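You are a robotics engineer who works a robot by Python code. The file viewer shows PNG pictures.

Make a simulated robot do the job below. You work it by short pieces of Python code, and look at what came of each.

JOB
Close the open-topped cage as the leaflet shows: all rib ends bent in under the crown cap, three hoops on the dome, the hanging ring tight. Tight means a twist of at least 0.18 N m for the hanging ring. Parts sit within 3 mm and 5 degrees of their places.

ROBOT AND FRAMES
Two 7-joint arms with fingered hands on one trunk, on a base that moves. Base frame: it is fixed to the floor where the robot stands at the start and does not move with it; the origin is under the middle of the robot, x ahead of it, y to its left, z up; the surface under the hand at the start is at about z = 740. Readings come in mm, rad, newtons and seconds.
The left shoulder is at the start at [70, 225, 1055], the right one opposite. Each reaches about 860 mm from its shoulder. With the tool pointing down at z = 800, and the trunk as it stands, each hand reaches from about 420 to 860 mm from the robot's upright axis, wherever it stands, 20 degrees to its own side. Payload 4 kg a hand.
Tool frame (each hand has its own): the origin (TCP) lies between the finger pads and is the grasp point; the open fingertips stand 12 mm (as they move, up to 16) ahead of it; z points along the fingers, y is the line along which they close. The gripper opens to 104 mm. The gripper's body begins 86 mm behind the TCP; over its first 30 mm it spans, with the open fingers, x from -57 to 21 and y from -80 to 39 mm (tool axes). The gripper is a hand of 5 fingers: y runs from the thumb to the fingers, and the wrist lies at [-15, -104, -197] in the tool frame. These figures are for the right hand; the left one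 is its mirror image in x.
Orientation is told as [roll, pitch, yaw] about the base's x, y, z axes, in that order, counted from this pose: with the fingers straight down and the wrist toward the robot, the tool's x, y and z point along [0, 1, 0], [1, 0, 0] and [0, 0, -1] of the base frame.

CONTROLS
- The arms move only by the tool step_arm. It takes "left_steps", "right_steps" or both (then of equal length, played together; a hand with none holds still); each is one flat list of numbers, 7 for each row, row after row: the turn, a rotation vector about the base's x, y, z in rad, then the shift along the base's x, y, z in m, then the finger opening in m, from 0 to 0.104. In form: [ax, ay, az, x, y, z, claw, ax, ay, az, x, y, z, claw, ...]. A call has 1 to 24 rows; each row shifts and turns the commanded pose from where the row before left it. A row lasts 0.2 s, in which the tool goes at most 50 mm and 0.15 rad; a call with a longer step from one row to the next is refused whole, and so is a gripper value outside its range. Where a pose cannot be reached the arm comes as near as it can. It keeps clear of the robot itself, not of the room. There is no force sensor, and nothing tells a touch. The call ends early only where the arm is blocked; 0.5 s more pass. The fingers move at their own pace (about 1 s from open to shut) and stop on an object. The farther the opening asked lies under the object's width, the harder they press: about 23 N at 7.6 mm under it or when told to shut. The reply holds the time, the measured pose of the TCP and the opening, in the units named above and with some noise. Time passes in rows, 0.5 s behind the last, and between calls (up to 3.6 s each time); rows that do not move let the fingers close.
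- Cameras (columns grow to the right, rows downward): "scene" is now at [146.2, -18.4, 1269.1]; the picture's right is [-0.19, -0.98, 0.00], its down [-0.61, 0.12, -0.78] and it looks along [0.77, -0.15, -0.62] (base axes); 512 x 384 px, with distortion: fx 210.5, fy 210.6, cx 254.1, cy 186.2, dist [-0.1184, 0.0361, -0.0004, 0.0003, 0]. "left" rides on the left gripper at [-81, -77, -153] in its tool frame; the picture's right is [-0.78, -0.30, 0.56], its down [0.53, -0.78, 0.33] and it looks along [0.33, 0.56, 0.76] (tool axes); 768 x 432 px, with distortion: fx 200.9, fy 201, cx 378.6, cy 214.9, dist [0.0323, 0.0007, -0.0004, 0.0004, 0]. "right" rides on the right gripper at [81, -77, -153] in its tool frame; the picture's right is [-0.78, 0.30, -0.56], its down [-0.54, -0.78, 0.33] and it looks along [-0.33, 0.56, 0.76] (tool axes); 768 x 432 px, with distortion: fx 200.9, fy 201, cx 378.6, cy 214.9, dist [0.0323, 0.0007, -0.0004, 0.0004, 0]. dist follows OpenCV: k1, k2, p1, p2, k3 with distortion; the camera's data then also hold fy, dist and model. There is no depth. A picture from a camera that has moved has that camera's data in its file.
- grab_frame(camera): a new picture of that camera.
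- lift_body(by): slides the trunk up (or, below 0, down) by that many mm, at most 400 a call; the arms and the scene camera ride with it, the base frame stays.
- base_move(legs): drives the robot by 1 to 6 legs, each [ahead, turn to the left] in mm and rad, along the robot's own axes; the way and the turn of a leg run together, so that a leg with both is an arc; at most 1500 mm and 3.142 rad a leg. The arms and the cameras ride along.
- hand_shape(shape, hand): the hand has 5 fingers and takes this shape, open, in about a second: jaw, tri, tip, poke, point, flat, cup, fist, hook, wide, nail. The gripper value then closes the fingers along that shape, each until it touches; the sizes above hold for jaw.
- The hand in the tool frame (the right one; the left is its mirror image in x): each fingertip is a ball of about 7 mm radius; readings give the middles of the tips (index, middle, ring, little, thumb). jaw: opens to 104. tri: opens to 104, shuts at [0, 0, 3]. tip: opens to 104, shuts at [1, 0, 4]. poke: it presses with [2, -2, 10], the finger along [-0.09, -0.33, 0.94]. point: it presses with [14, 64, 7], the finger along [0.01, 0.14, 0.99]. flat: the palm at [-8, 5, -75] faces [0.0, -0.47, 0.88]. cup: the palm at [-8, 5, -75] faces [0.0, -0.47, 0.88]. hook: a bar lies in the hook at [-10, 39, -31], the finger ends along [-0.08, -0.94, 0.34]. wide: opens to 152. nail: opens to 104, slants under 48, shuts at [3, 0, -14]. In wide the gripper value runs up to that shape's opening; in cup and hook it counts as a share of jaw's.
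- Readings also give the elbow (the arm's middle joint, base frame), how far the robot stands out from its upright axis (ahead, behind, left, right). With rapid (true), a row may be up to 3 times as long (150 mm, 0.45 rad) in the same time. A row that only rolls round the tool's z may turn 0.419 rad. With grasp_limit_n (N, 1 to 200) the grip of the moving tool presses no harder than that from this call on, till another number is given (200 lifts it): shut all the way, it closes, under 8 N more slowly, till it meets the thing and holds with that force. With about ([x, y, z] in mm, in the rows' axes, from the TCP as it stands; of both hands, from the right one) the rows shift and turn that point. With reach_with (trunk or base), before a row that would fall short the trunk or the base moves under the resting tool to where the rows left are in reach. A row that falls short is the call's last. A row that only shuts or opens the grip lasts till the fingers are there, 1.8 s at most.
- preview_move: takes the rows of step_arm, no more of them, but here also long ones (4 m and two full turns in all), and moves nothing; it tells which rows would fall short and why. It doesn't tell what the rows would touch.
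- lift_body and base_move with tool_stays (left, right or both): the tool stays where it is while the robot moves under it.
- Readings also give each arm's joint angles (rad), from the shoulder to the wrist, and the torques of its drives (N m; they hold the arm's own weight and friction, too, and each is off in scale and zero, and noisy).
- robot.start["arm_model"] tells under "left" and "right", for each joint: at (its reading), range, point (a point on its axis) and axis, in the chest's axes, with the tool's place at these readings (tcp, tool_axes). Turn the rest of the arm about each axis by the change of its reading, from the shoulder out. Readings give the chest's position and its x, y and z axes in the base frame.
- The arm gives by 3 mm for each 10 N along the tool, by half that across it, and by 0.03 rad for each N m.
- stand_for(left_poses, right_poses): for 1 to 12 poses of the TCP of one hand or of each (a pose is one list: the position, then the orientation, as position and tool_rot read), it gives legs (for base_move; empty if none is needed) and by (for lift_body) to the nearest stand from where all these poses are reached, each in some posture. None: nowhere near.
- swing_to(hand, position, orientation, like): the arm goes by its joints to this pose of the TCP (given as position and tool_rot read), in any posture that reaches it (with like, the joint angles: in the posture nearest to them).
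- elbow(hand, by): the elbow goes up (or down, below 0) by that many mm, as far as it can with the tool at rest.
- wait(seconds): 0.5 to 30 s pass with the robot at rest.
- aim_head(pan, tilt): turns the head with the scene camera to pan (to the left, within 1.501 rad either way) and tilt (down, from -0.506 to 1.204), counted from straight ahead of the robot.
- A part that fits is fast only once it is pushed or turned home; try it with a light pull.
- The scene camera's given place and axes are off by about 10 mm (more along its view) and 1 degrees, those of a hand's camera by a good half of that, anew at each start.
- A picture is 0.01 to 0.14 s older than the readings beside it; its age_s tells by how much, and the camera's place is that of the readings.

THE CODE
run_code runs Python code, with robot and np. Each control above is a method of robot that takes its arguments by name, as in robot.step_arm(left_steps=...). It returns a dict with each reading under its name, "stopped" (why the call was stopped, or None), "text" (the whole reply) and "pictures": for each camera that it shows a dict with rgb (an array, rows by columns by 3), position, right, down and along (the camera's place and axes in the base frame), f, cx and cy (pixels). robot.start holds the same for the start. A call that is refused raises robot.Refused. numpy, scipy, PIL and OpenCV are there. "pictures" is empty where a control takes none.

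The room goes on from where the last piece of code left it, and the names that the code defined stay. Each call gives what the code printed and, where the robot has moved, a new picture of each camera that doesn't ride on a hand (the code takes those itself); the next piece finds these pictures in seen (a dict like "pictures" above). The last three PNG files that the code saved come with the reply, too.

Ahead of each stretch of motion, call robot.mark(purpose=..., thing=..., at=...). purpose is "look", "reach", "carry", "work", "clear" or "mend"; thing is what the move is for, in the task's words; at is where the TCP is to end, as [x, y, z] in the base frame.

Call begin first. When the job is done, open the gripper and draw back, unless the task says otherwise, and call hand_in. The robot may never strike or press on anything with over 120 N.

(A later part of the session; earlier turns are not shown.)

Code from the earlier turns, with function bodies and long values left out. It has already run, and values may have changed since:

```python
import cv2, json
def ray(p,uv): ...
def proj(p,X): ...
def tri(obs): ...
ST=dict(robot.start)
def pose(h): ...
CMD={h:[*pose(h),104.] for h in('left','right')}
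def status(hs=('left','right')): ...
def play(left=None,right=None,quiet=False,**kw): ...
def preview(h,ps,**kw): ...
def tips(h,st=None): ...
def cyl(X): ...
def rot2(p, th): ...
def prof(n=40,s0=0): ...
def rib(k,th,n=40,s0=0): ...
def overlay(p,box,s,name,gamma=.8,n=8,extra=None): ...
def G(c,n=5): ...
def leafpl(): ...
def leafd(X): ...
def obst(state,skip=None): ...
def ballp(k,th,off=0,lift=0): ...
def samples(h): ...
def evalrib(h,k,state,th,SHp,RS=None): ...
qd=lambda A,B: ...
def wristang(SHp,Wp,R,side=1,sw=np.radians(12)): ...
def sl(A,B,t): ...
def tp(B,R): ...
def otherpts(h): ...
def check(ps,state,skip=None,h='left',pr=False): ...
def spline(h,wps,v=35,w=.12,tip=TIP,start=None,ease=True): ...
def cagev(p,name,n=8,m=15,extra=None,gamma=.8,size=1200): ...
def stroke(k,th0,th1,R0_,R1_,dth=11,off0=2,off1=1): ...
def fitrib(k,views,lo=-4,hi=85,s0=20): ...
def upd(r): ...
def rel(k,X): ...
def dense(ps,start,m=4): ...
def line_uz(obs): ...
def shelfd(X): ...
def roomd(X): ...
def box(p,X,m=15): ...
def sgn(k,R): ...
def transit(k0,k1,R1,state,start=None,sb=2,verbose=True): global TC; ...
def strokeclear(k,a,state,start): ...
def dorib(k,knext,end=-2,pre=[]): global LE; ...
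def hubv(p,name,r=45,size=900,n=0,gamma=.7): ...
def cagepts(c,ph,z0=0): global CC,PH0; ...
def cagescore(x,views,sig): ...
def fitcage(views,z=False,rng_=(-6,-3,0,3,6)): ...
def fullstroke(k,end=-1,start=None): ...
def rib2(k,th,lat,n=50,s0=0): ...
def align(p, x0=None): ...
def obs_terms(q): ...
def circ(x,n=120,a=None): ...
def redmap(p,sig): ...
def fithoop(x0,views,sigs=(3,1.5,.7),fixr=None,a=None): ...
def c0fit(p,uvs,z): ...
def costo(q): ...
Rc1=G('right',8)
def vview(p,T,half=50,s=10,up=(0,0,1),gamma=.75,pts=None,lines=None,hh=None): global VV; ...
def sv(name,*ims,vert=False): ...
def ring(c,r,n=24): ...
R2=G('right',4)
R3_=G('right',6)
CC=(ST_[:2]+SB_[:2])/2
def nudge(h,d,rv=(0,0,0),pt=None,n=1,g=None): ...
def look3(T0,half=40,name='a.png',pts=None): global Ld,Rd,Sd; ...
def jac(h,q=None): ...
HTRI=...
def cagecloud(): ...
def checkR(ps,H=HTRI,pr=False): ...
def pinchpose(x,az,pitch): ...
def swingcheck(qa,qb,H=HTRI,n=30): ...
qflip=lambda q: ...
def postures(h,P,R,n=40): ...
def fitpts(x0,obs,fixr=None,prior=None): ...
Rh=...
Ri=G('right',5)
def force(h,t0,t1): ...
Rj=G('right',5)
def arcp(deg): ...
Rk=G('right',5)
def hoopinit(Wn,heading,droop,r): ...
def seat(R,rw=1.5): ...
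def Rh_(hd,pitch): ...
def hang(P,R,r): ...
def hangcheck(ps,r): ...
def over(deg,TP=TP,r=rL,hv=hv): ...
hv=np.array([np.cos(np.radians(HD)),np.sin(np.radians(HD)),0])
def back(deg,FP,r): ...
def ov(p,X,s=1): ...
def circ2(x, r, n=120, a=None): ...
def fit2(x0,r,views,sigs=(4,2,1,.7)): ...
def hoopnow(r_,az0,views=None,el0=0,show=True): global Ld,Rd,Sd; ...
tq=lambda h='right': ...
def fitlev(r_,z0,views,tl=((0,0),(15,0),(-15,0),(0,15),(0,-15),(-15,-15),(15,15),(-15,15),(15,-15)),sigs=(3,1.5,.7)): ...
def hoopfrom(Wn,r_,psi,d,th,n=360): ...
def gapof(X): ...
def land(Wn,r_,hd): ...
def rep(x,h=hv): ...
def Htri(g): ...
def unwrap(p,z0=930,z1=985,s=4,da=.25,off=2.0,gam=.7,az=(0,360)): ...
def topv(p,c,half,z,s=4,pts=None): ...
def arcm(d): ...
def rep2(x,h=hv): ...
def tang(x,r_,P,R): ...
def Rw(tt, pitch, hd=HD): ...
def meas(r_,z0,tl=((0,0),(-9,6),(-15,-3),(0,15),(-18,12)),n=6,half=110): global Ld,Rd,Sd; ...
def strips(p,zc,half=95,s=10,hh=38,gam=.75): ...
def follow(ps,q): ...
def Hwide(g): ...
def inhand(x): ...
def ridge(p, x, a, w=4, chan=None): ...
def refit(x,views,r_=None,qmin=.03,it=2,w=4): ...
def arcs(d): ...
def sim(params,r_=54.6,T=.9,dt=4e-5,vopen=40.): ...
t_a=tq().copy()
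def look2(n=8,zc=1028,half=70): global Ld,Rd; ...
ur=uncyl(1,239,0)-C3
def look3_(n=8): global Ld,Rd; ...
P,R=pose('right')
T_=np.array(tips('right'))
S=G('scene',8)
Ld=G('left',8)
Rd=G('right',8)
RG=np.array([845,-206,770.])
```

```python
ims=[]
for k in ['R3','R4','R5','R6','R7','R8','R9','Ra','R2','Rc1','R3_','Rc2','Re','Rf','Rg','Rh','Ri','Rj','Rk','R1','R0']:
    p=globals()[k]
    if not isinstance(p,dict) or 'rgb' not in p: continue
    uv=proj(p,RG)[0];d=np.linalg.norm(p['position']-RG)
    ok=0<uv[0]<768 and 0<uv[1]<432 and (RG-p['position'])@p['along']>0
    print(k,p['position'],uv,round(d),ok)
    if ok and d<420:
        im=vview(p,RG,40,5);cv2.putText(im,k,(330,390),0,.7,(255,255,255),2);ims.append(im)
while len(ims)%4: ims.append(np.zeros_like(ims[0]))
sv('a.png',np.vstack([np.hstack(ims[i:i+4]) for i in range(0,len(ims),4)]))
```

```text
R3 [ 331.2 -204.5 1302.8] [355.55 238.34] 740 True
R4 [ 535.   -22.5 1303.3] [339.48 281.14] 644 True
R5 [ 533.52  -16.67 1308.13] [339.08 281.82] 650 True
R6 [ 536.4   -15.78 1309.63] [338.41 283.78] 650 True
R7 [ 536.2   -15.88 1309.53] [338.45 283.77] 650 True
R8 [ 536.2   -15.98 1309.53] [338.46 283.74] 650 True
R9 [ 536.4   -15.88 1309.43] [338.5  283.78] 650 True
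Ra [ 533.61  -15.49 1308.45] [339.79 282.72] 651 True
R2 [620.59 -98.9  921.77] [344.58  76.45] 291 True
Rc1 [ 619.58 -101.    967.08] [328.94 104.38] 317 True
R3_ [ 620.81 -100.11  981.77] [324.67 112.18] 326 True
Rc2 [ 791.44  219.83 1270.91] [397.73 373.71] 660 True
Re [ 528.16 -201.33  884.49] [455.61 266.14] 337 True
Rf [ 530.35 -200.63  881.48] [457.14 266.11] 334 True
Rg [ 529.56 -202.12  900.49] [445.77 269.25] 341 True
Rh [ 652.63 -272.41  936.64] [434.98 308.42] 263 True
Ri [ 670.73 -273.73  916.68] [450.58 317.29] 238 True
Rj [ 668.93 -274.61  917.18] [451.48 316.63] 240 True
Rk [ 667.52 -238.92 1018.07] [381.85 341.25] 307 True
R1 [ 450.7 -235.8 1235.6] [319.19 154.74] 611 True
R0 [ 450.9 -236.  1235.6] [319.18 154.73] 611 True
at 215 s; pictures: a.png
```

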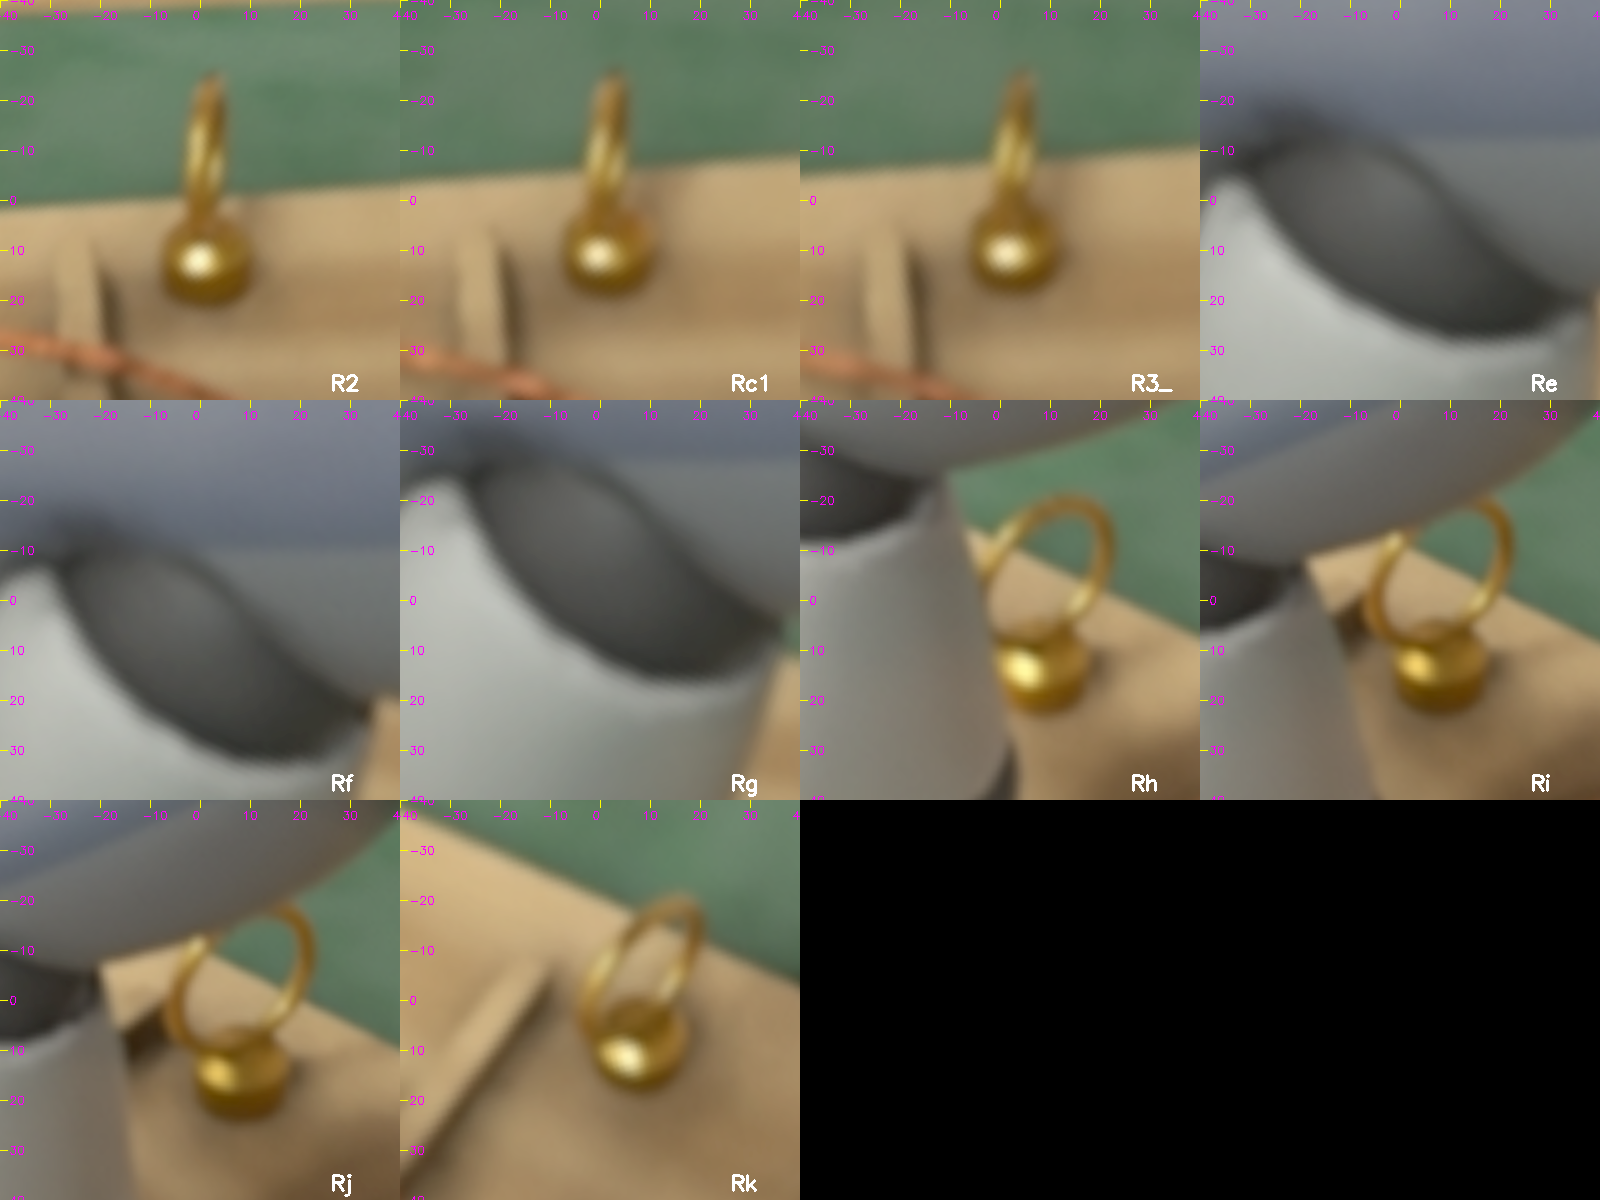

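```python
print(HTRI)
P,R=pose('right');print((np.array(tips('right'))-P)@R)
print({k:v for k,v in ST.items() if k not in('pictures','text')})
am=robot.start['arm_model']['right'];print(am)
sv('a.png',vview(Ld,P+R@np.array([0,0,-30]),80,8))
sv('b.png',vview(Rd,P+R@np.array([0,0,-30]),80,8))
```

```text
[[   9.   12.    3.    8.]
 [  -9.   12.    3.    8.]
 [   0.  -12.    3.    9.]
 [   9.   22.  -12.    9.]
 [  -9.   24.  -11.    9.]
 [   9.   33.  -28.   10.]
 [  -9.   35.  -28.   10.]
 [   9.   33.  -52.   11.]
 [  -9.   33.  -52.   11.]
 [  11.   30.  -75.   13.]
 [  -8.   30.  -75.   13.]
 [ -26.   28.  -77.   13.]
 [ -44.   24.  -82.   13.]
 [ -26.   16.  -36.   12.]
 [ -42.   12.  -46.   12.]
 [ -25.   -7.  -45.   10.]
 [ -39.   -9.  -52.   10.]
 [   0.  -20.  -13.   10.]
 [   0.  -32.  -28.   12.]
 [   2.  -46.  -50.   15.]
 [   5.  -42.  -70.   20.]
 [   8.  -30.  -87.   24.]
 [ -15.    5.  -95.   35.]
 [ -15.  -25. -115.   38.]
 [ -15.  -50. -135.   42.]
 [ -15.  -75. -160.   42.]
 [ -15. -104. -197.   52.]
 [  81.  -77. -160.   32.]
 [  45.  -77. -158.   15.]]
[[  8.   18.6   4.3]
 [ -8.2  18.6   4.4]
 [-24.8  -7.1 -54.7]
 [-35.7  -8.2 -61.9]
 [  0.4 -20.2   3.2]]
{'stopped': None, 'time': 214.9, 'left_position': [1125.9, 390.6, 1081.5], 'left_tool_rot': [1.459, 1.022, -1.708], 'left_grip_width': 0.0, 'left_shape': 'point', 'left_fingertips': [[-13.8, 62.5, -0.2], [10.2, -7.0, -57.8], [25.7, -9.9, -62.0], [36.9, -9.4, -66.6], [-16.8, 30.3, -26.6]], 'left_joint angles': [1.382, 0.391, -1.408, 1.023, 1.075, -0.611, -2.1], 'left_joint torques': [21.14, 0.73, 7.2, 1.16, -0.15, 0.86, -0.06], 'left_elbow': [674.3, 606.6, 1198.3], 'right_position': [937.0, 118.5, 1028.5], 'right_tool_rot': [-0.003, -0.962, 0.958], 'right_grip_width': 24.1, 'right_shape': 'tri', 'right_fingertips':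 [[8.0, 18.6, 4.3], [-8.2, 18.6, 4.4], [-24.8, -7.1, -54.7], [-35.7, -8.2, -61.9], [0.4, -20.2, 3.2]], 'right_joint angles': [0.588, 0.639, -0.517, 1.374, 2.292, -0.698, -1.456], 'right_joint torques': [13.0, 5.17, 5.94, 5.07, 0.76, 0.1, -0.11], 'right_elbow': [519.4, -138.3, 1037.8], 'trunk travel left (down, up)': [-749.0, 191.0], 'robot x, y, heading': [293.8, 279.9, -0.019], 'stands out': [837.0, 270.0, 406.0, 491.0], 'chest position': [292.1, 280.8, 1253.6], 'chest axes': [[0.9998, -0.0181, -0.0002], [0.0181, 0.9998, 0.0001], [0.0001, -0.0001, 1.0]], 'head pan, tilt': [-0.051, 0.618], 'arm_model': {'left': {'at': [1.50133, 0.69272, -0.86429, 2.16648, 1.20777, -2.0101, 1.19764], 'range': [[-1.15192, 2.96706], [-0.40143, 2.56563], [-2.56563, 2.56563], [0.03491, 2.51327], [-2.86234, 2.86234], [-2.00713, 2.00713], [-3.00197, 3.00197]], 'point': [[69.8, 155.1, 0.1], [69.8, 225.1, 0.1], [145.8, 288.3, -5.2], [333.7, 424.1, -5.2], [353.1, 344.5, 54.1], [354.7, 166.8, 167.6], [387.8, 166.8, 123.7]], 'axis': [[0.0, -1.0, 0.0001], [0.0693, 0.0001, 0.9976], [-0.7677, -0.6386, 0.0533], [0.361, -0.4996, -0.7875], [-0.0076, 0.8428, -0.5382], [-0.7436, -0.3646, -0.5605], [-0.6019, 0.0, 0.7986]], 'slides': [False, False, False, False, False, False, False], 'tcp': [459.2, 151.9, -29.6], 'tool_axes': [[0.0, 1.0, 0.0], [1.0, 0.0, 0.0001], [0.0001, 0.0, -1.0]]}, 'right': {'at': [1.52856, 0.96429, -0.74316, 1.78024, -1.89909, 1.86104, -2.53335], 'range': [[-1.15192, 2.96706], [-0.40143, 2.56563], [-2.56563, 2.56563], [0.03491, 2.51327], [-2.86234, 2.86234], [-2.00713, 2.00713], [-3.00197, 3.00197]], 'point': [[69.8, -154.9, 0.1], [69.8, -224.9, 0.1], [126.2, -306.3, -2.3], [269.5, -488.4, 6.4], [328.2, -448.5, 78.5], [424.1, -333.0, 226.5], [457.2, -332.9, 182.6]], 'axis': [[0.0, -1.0,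 0.0001], [-0.042, -0.0001, -0.9991], [0.5694, -0.8217, -0.0239], [-0.5761, -0.4196, 0.7014], [0.4552, 0.5481, 0.7017], [-0.457, 0.8202, -0.3442], [0.6019, 0.0002, -0.7986]], 'slides': [False, False, False, False, False, False, False], 'tcp': [528.6, -317.9, 29.2], 'tool_axes': [[-0.0007, 1.0, -0.0003], [1.0, 0.0007, 0.0001], [0.0001, -0.0003, -1.0]]}}, "left joints allow a turn about the tool's z of": [2.618, -0.524], "right joints allow a turn about the tool's z of": [1.047, -2.094], 'taken': ''}
{'at': [1.52856, 0.96429, -0.74316, 1.78024, -1.89909, 1.86104, -2.53335], 'range': [[-1.15192, 2.96706], [-0.40143, 2.56563], [-2.56563, 2.56563], [0.03491, 2.51327], [-2.86234, 2.86234], [-2.00713, 2.00713], [-3.00197, 3.00197]], 'point': [[69.8, -154.9, 0.1], [69.8, -224.9, 0.1], [126.2, -306.3, -2.3], [269.5, -488.4, 6.4], [328.2, -448.5, 78.5], [424.1, -333.0, 226.5], [457.2, -332.9, 182.6]], 'axis': [[0.0, -1.0, 0.0001], [-0.042, -0.0001, -0.9991], [0.5694, -0.8217, -0.0239], [-0.5761, -0.4196, 0.7014], [0.4552, 0.5481, 0.7017], [-0.457, 0.8202, -0.3442], [0.6019, 0.0002, -0.7986]], 'slides': [False, False, False, False, False, False, False], 'tcp': [528.6, -317.9, 29.2], 'tool_axes': [[-0.0007, 1.0, -0.0003], [1.0, 0.0007, 0.0001], [0.0001, -0.0003, -1.0]]}
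at 215 s; pictures: a.png, b.png
```

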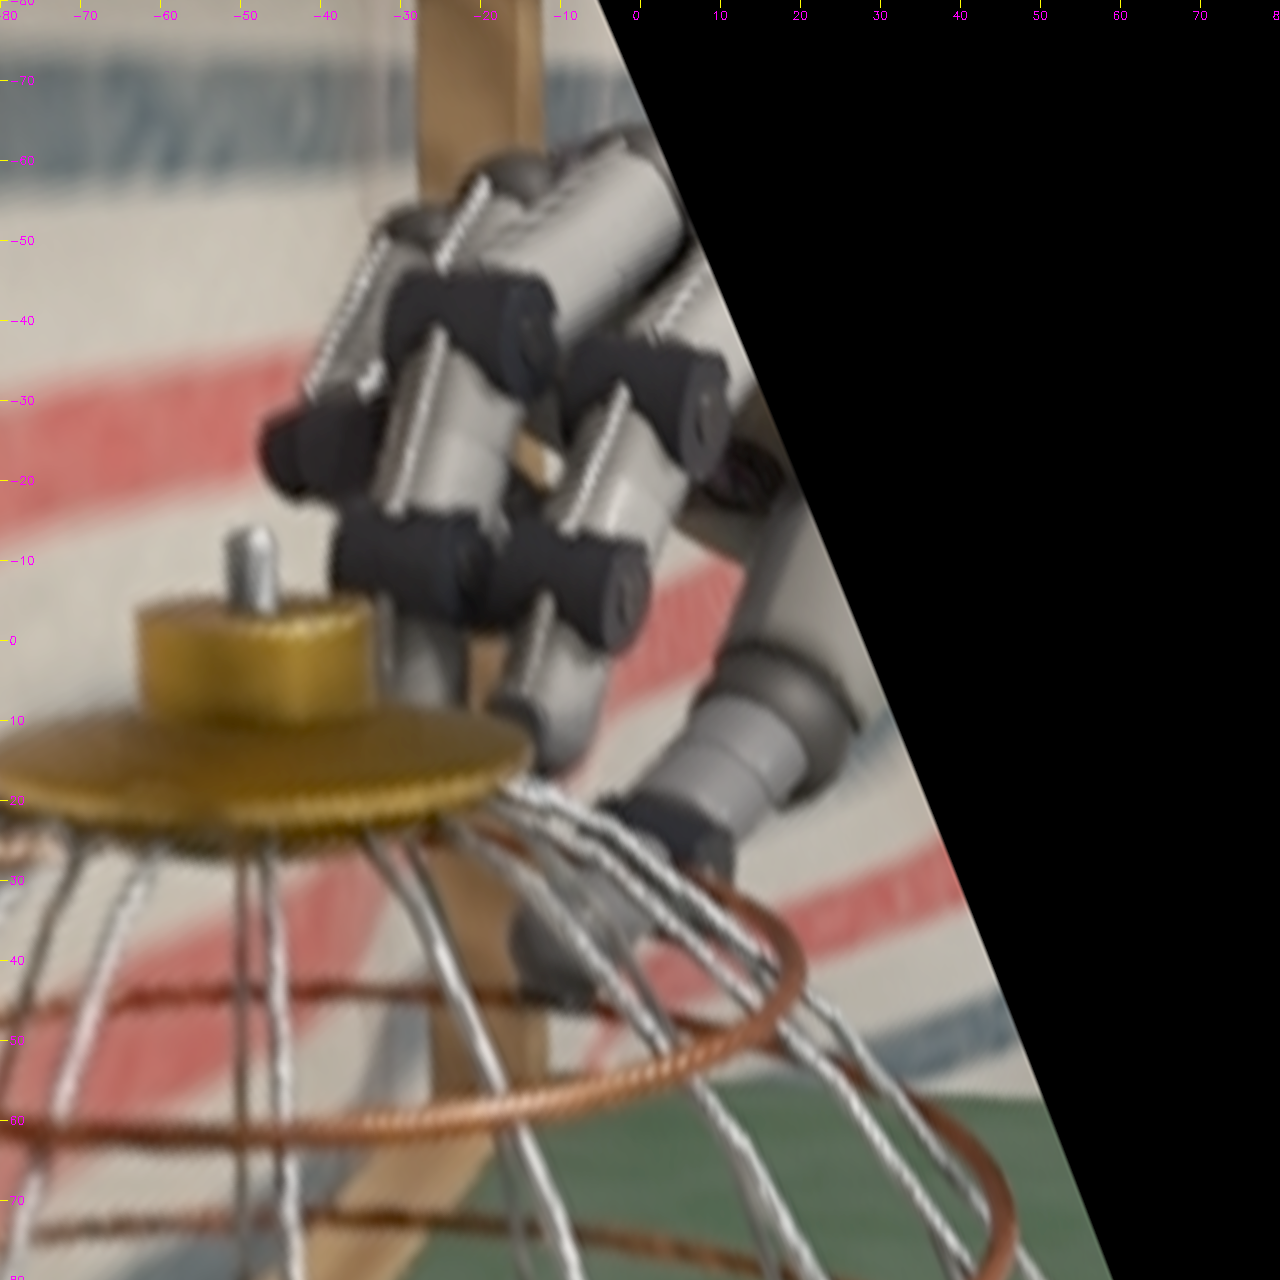

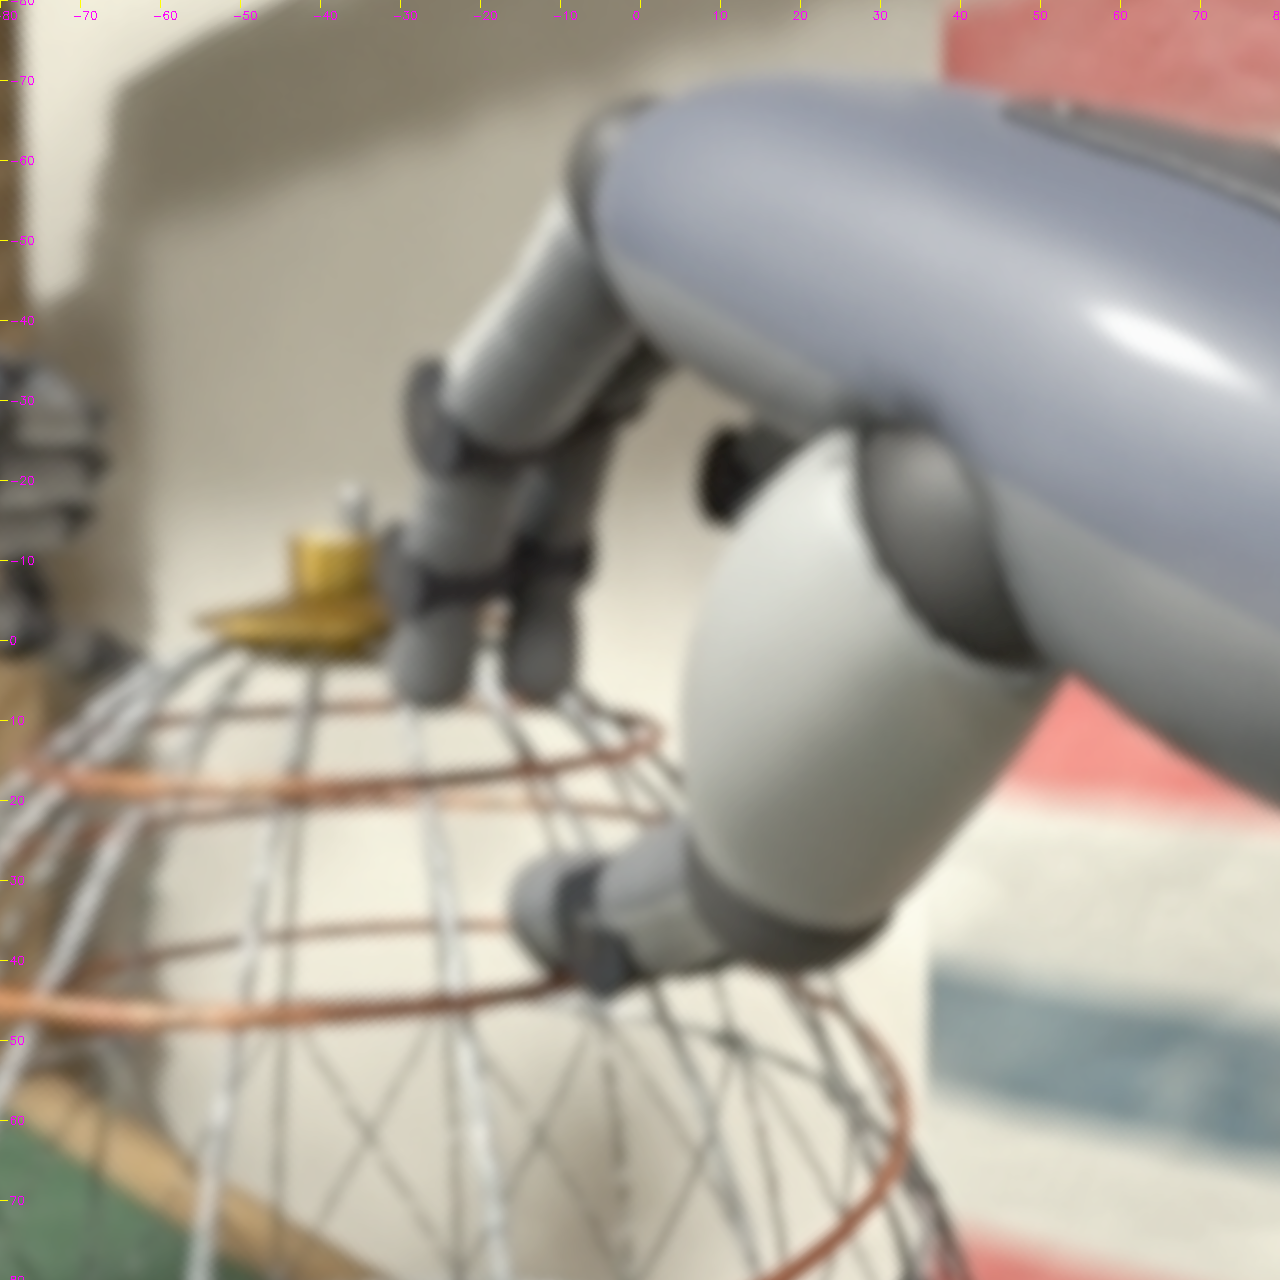

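```python
def ringlines(c,hd,rn=9,hn=12,Rl=14.5,zl=25.5,R=None):
    c=np.array(c,float);t=np.linspace(0,2*np.pi,49);e=np.array([np.cos(np.radians(hd)),np.sin(np.radians(hd)),0])
    L=[np.c_[rn*np.cos(t),rn*np.sin(t),0*t],np.c_[rn*np.cos(t),rn*np.sin(t),0*t+hn],np.outer(Rl*np.cos(t),e)+np.outer(zl+Rl*np.sin(t),[0,0,1])]
    return [c+(l if R is None else l@R.T) for l in L]
obs=[]
for p,xy in [(R2,(1,12)),(Rc1,(1.5,10)),(R3_,(3,10)),(Rh,(8.5,13)),(Ri,(8.3,13)),(Rj,(8.5,14.5)),(Rk,(7.7,9))]:
    vview(p,RG,40,5);obs.append((p,VV((xy[0]+40)*5,(xy[1]+40)*5)))
print(tri(obs))
vview(Ld,RG,40,5);o2=obs+[(Ld,VV((-6.3+40)*5,(10.5+40)*5))];print(tri(o2))
N0=tri(obs)[0];c0=N0-[0,0,6]
sv('a.png',np.vstack([np.hstack([vview(p,c0+[0,0,18],35,7,lines=ringlines(c0,-25)) for p in ps]) for ps in[(R2,R3_,Ld),(Rh,Rj,Rk)]]))
```

```text
(array([ 852.99, -212.54,  747.56]), [1.8, 1.2, 0.7, 0.3, 0.5, 1.0, 1.9])
(array([ 850.  , -212.68,  751.01]), [2.8, 2.4, 1.2, 1.2, 0.8, 1.9, 1.5, 4.1])
at 215 s; pictures: a.png
```

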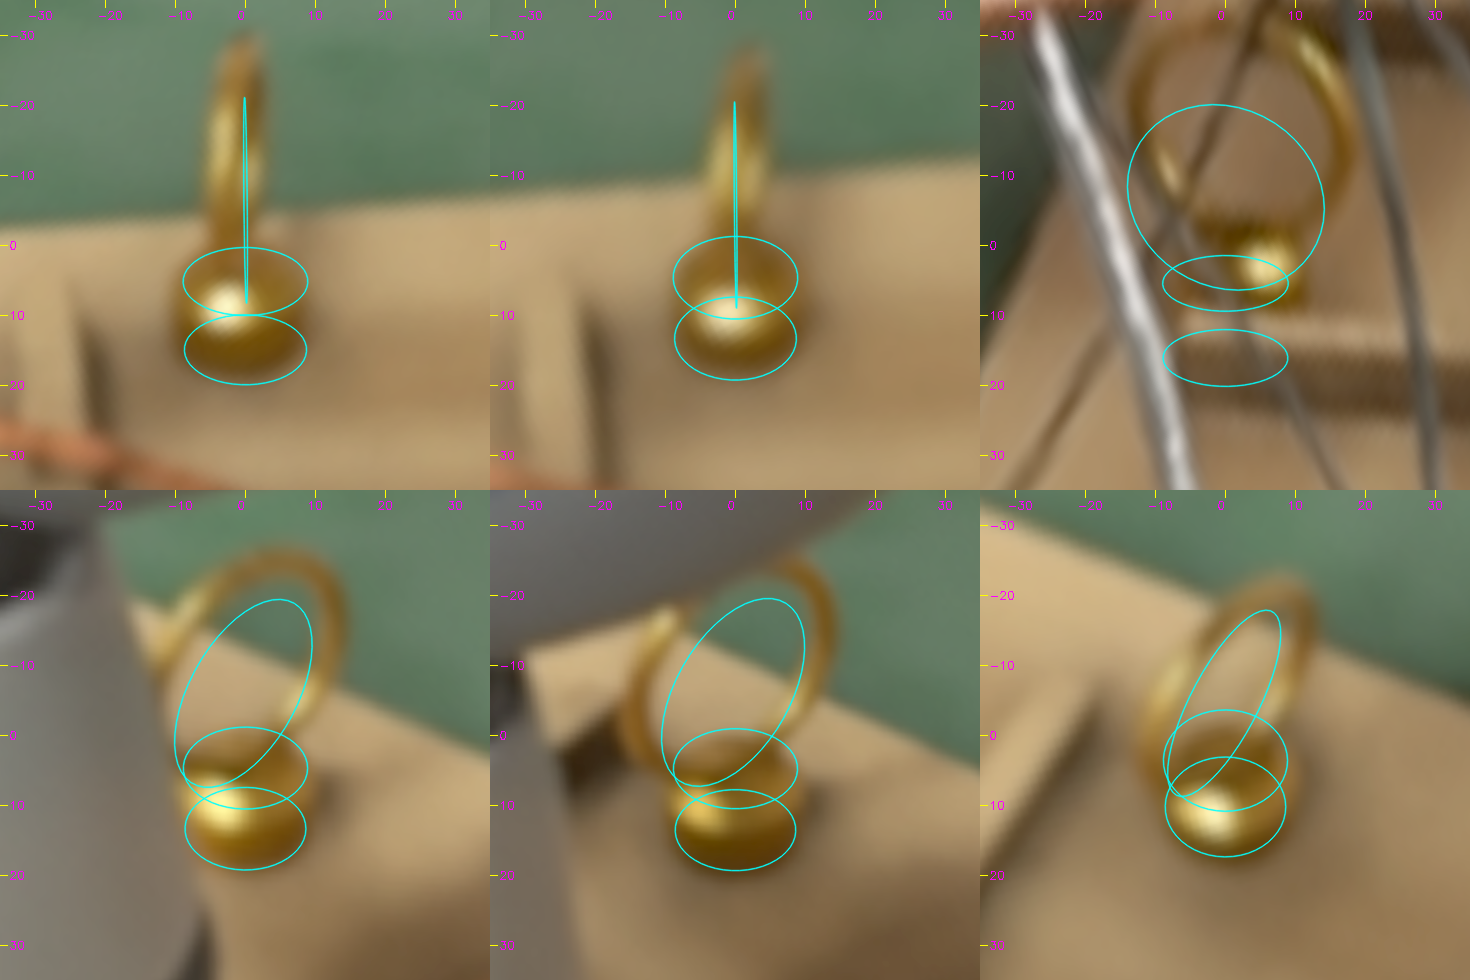

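```python
def hitz(p,uv,z):
    o,d=ray(p,uv);return o+d*(z-o[2])/d[2]
cs=[hitz(p,uv,751.5)-[0,0,6.5] for p,uv in obs];print(np.array(cs))
ids=[0,2,3,5,6]
ims=[vview(obs[i][0],cs[i]+[0,0,18],35,7,lines=ringlines(cs[i],-29,9,13,16,29)) for i in ids]
cl=hitz(Ld,o2[-1][1],754.5)-[0,0,6.5];print(cl)
ims.insert(2,vview(Ld,cl+[0,0,18],35,7,lines=ringlines(cl,-29,9,13,16,29)))
sv('a.png',np.vstack([np.hstack(ims[:3]),np.hstack(ims[3:])]))
sv('b.png',np.hstack([topv(obs[i][0],cs[i][:2],40,756,s=6,pts=[cs[i]]) for i in(2,5,6)]))
```

```text
[[ 850.05 -209.58  745.  ]
 [ 850.14 -210.14  745.  ]
 [ 848.63 -211.2   745.  ]
 [ 848.94 -214.06  745.  ]
 [ 849.48 -213.63  745.  ]
 [ 847.39 -214.6   745.  ]
 [ 848.2  -213.65  745.  ]]
[ 849.87 -214.79  748.  ]
at 215 s; pictures: a.png, b.png
```

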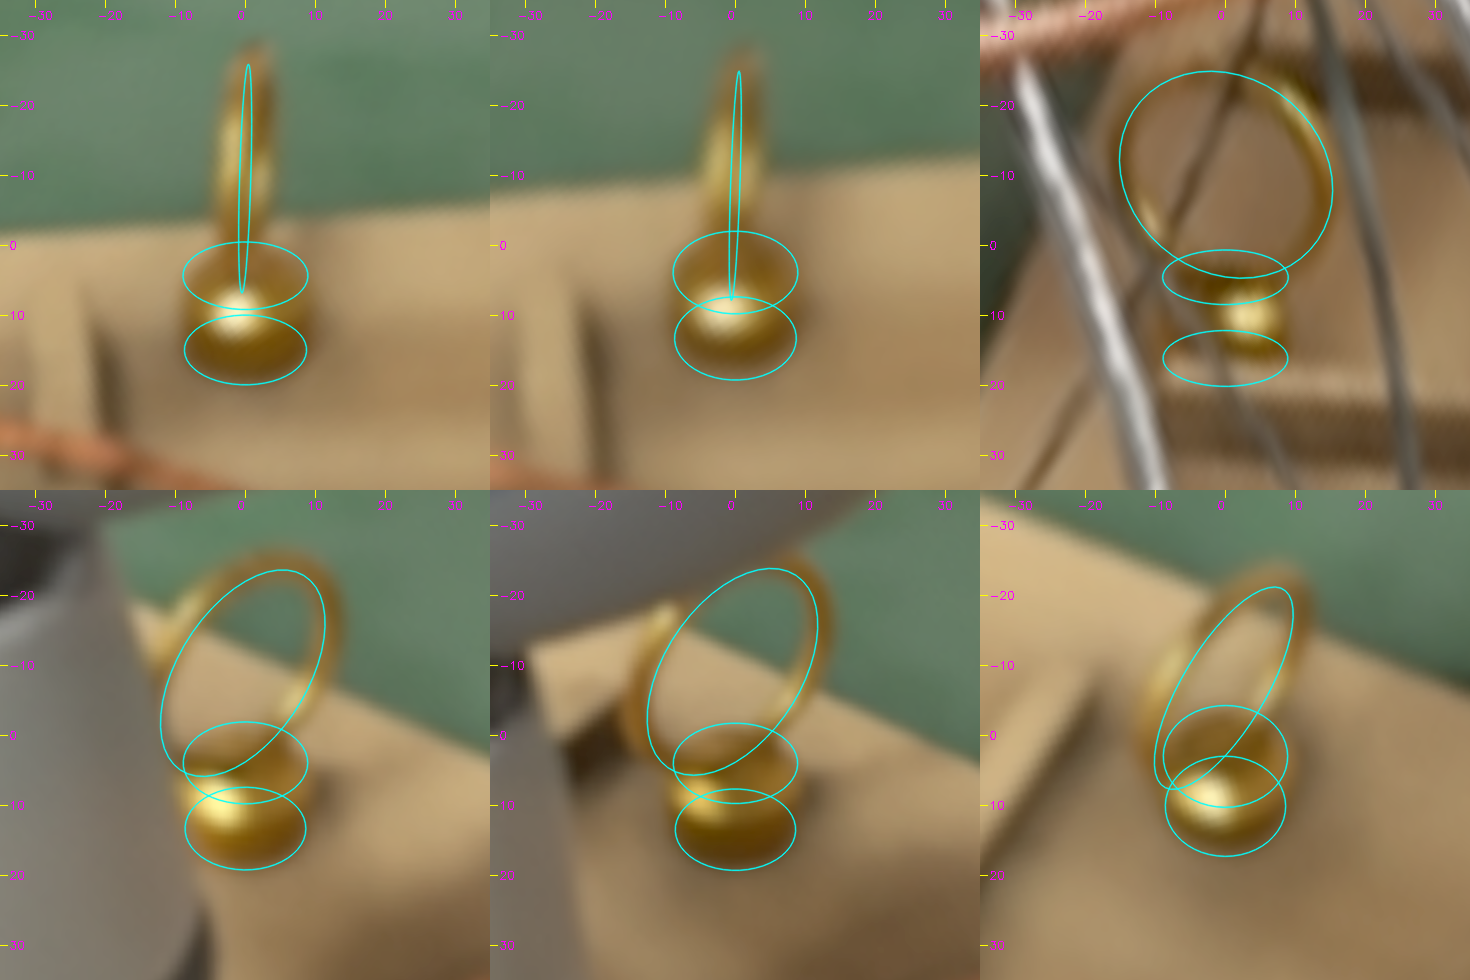

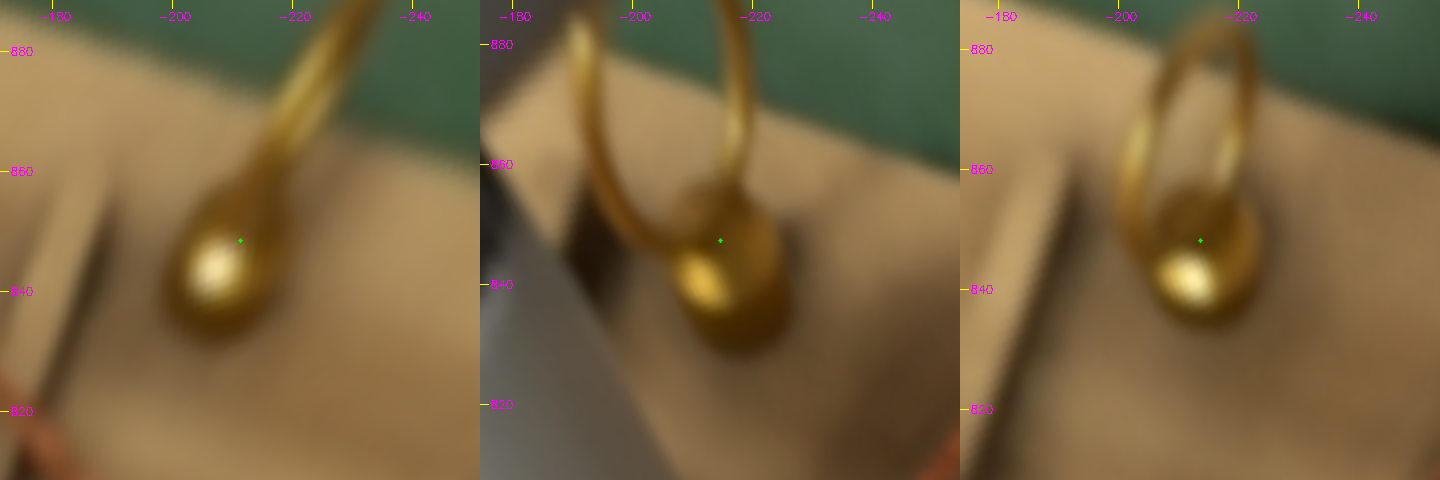

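```python
NUT=np.array([848.5,-213,748.])
P0,R0_,g0=CMD['right'];R10=Rh_(10,0);ZT=np.zeros(3)
yv=R10[:,1]
Ppre=np.r_[(NUT-1.2*yv)[:2],822]
p1=nudge('right',[0,0,3],n=1)+[(P0+[0,0,10]-8*hv,R0_,24)]
st=p1[-1]
p2=spline('right',[(P0+[0,0,30]-45*hv,Rh_(53,52),26),(np.array([885,-20,1040.]),Rh_(38,36),32),(np.array([855,-150,950.]),Rh_(20,14),38),(Ppre+[0,-0,40],Rh_(11,2),40),(Ppre,R10,40)],v=42,w=.13,tip=ZT,start=st)
ps=p1+p2
checkR(ps,Htri(32),pr=True)
print(preview('right',ps))
```

```text
[[  6.6   2.   83.7  27.  137.  199.3   0.    0.6   0.6  -0.5   1.4   2.3  -0.7  -1.4]
 [ 14.5   2.   88.   27.  143.6 206.6   0.    0.6   0.7  -0.5   1.4   2.3  -0.7  -1.4]
 [ 53.4   2.  107.5  27.  172.8 239.8   0.    0.6   0.8  -0.5   1.5   2.3  -0.6  -1.3]
 [ 74.8   0.  121.7  27.  198.  271.    0.    0.6   0.9  -0.6   1.6   2.2  -0.5  -1.2]
 [ 92.9   0.  135.9  27.  222.2 302.8   0.    0.6   1.1  -0.6   1.7   2.2  -0.5  -1. ]
 [113.8   0.  148.6  27.  233.7 335.2   0.    0.6   1.2  -0.7   1.7   2.1  -0.4  -0.9]
 [136.    0.  161.4  27.  225.6 366.9   0.    0.6   1.3  -0.8   1.7   2.   -0.4  -0.7]
 [158.7   0.  170.5  27.  225.2 399.4   0.    0.7   1.3  -0.8   1.7   1.9  -0.4  -0.6]
 [182.2   0.  176.9  27.  230.1 432.4   0.    0.7   1.3  -0.9   1.7   1.7  -0.4  -0.4]
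 [204.7   0.  175.   12.  237.7 464.4   0.    0.7   1.3  -0.9   1.6   1.6  -0.5  -0.3]
 [224.8   3.  166.2  12.  248.7 495.6   0.    0.7   1.3  -0.9   1.5   1.6  -0.5  -0.3]
 [246.1   3.  156.3  17.  264.9 519.5   0.    0.7   1.3  -1.    1.4   1.6  -0.5  -0.3]
 [248.2   0.  119.7   4.  279.7 517.6   0.    0.7   1.2  -1.    1.3   1.5  -0.6  -0.2]
 [238.2   3.   91.7   4.  263.8 516.6   0.    0.7   1.1  -1.    1.3   1.5  -0.6  -0.2]
 [234.3   3.   79.    4.  253.8 516.7   0.    0.7   1.1  -1.    1.2   1.5  -0.6  -0.2]]
cage 6.6 (row 0) room 79 (row 14 part 4) arm 137 other 199 ikerr 0.0 q6 0.70 n=15 end q [ 0.68  1.12 -1.02  1.24  1.48 -0.56 -0.24]
every row is in reach
right fingertips at the last pose, as now bent (base frame): [[864.0, -202.0, 818.0], [867.0, -217.0, 818.0], [844.0, -239.0, 877.0], [845.0, -250.0, 884.0], [827.0, -216.0, 819.0]]
at 215 s; pictures: scene
```

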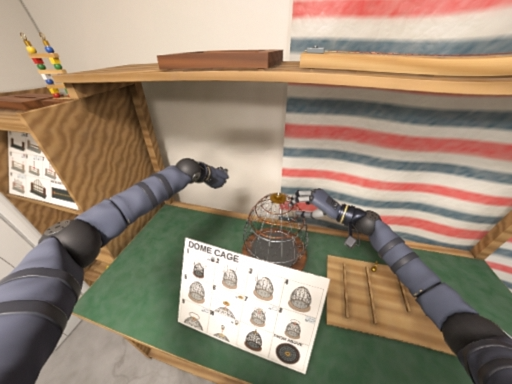

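```python
robot.mark(purpose='clear',thing='medium hoop',at=[float(x) for x in ps[2][0]])
play(right=ps[:2],quiet=True) if False else None
robot.mark(purpose='reach',thing='hanging ring',at=[float(x) for x in Ppre])
play(right=ps)
Rm=G('right',8);Ld=G('left',8);S=G('scene',6)
Tp=tips('right')
sv('a.png',np.hstack([vview(Rm,NUT+[0,0,40],50,7,hh=60,pts=Tp[[0,1,4]],lines=ringlines(NUT-[0,0,3],-33,9,13,16.3,29.5)),vview(Ld,NUT+[0,0,40],50,7,hh=60,pts=Tp[[0,1,4]],lines=ringlines(NUT,-33,9,13,16.3,29.5))]))
sv('b.png',vview(Ld,[*CC,1005],110,7,hh=75))
sv('c.png',Rm['rgb'])
```

```text
right [ 846.5 -211.8  821.7] [-0.   -0.    0.17] g 39.1 err [-0.82  1.41 -0.3 ] [-0. -4. -2.] q [ 0.73  1.14 -1.1   1.24  1.5  -0.53 -0.23]
at 218 s; pictures: scene, a.png, b.png, c.png
```

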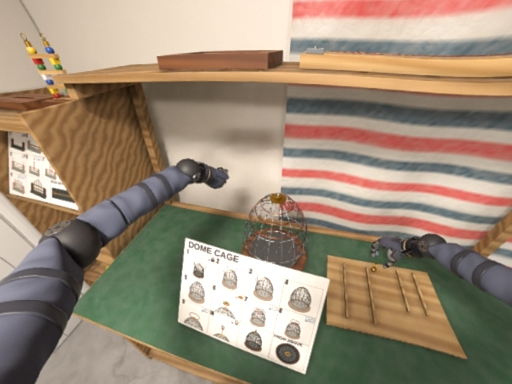

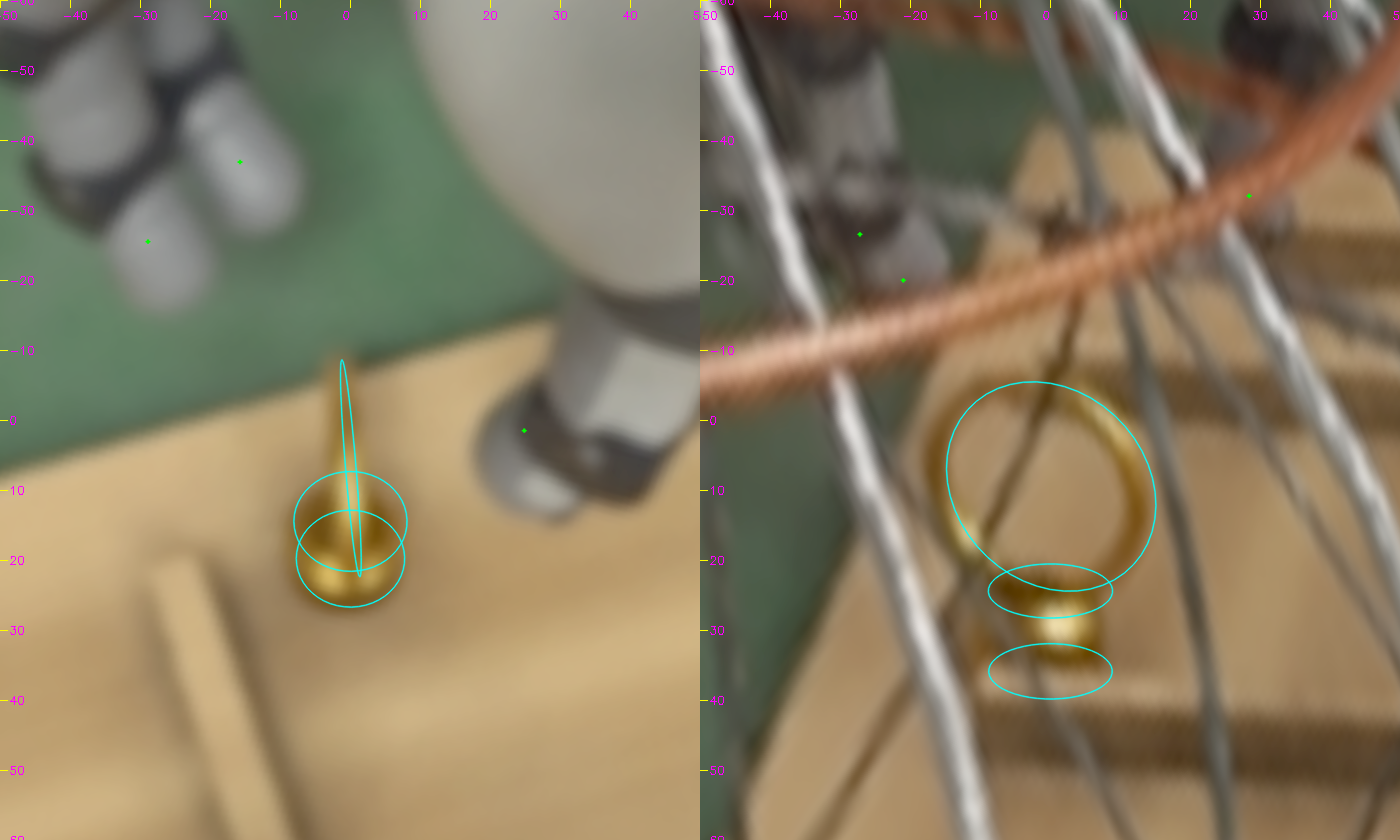

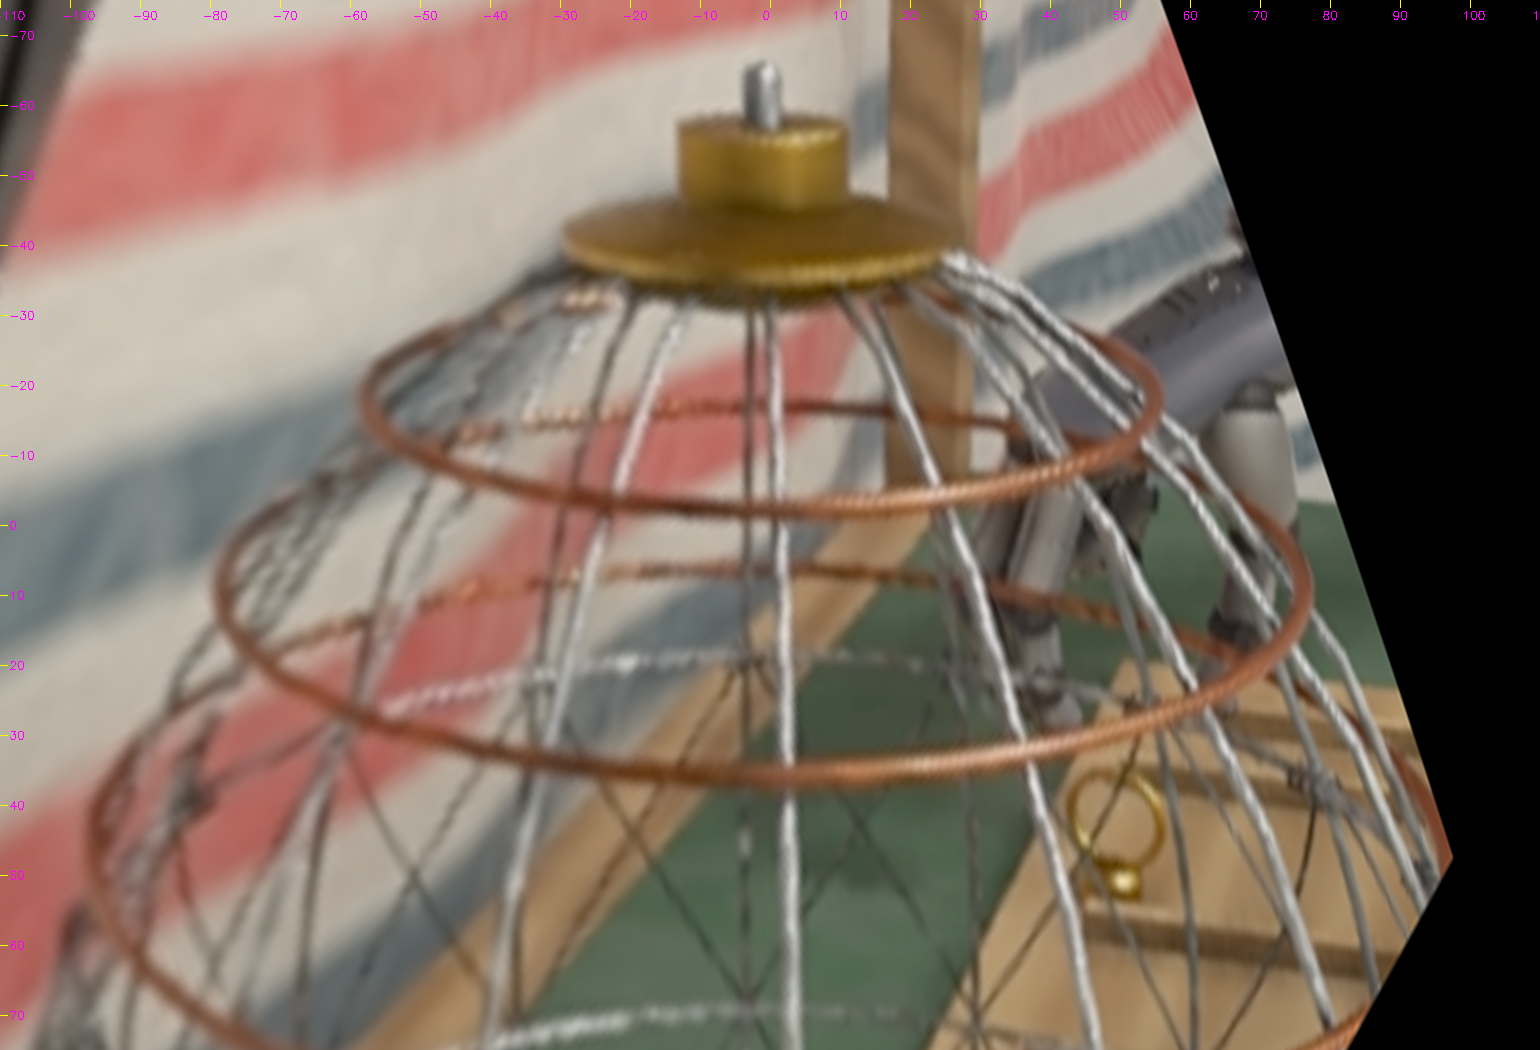

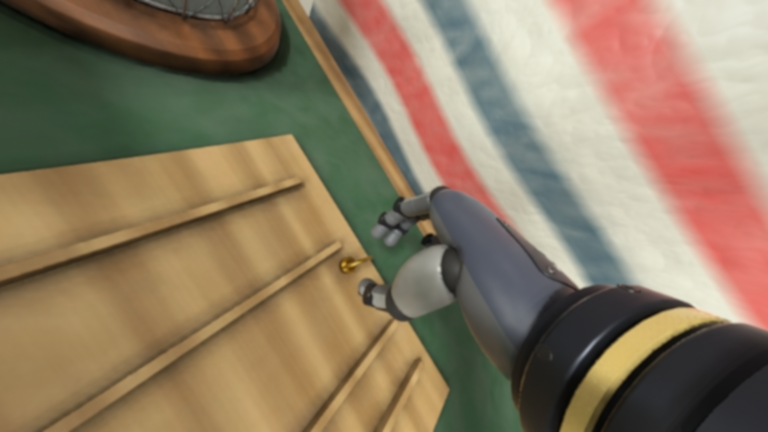

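```python
NUT=np.array([850,-211.8,748.]);R16=Rh_(16,0);yv=R16[:,1]
Pg=np.r_[(NUT-1.15*yv)[:2],760.6]
ps=[(Pg+[0,0,40],Rh_(15,0),36),(Pg+[0,0,22],R16,34),(Pg+[0,0,9],R16,29),(Pg+[0,0,2],R16,26),(Pg,R16,26)]
t0=tq()
robot.mark(purpose='reach',thing='hanging ring',at=[float(x) for x in Pg])
play(right=ps);print(force('right',t0,tq()))
Rn=G('right',8);Ld=G('left',8)
Tp=tips('right');print(Tp)
sv('a.png',np.hstack([vview(Rn,NUT+[0,0,15],40,9,hh=45,pts=Tp[[0,1,4]],lines=ringlines(NUT,-35.5,9,13,16.3,29.5)),vview(Ld,NUT+[0,0,15],40,9,hh=45,pts=Tp[[0,1,4]],lines=ringlines(NUT,-35.5,9,13,16.3,29.5))]))
```

```text
right [ 847.2 -211.1  763. ] [-0.   -0.    0.28] g 25.0 err [-1.69  1.02  2.4 ] [-0. -2. -4.] q [ 0.64  0.98 -1.02  0.99  1.74 -0.53 -0.67]
[ 0.3  -1.06  0.21]
[[ 862.83 -197.24  759.53]
 [ 867.9  -214.82  758.65]
 [ 847.2  -236.91  819.31]
 [ 848.87 -247.66  824.92]
 [ 830.42 -216.05  759.77]]
at 220 s; pictures: scene, a.png
```

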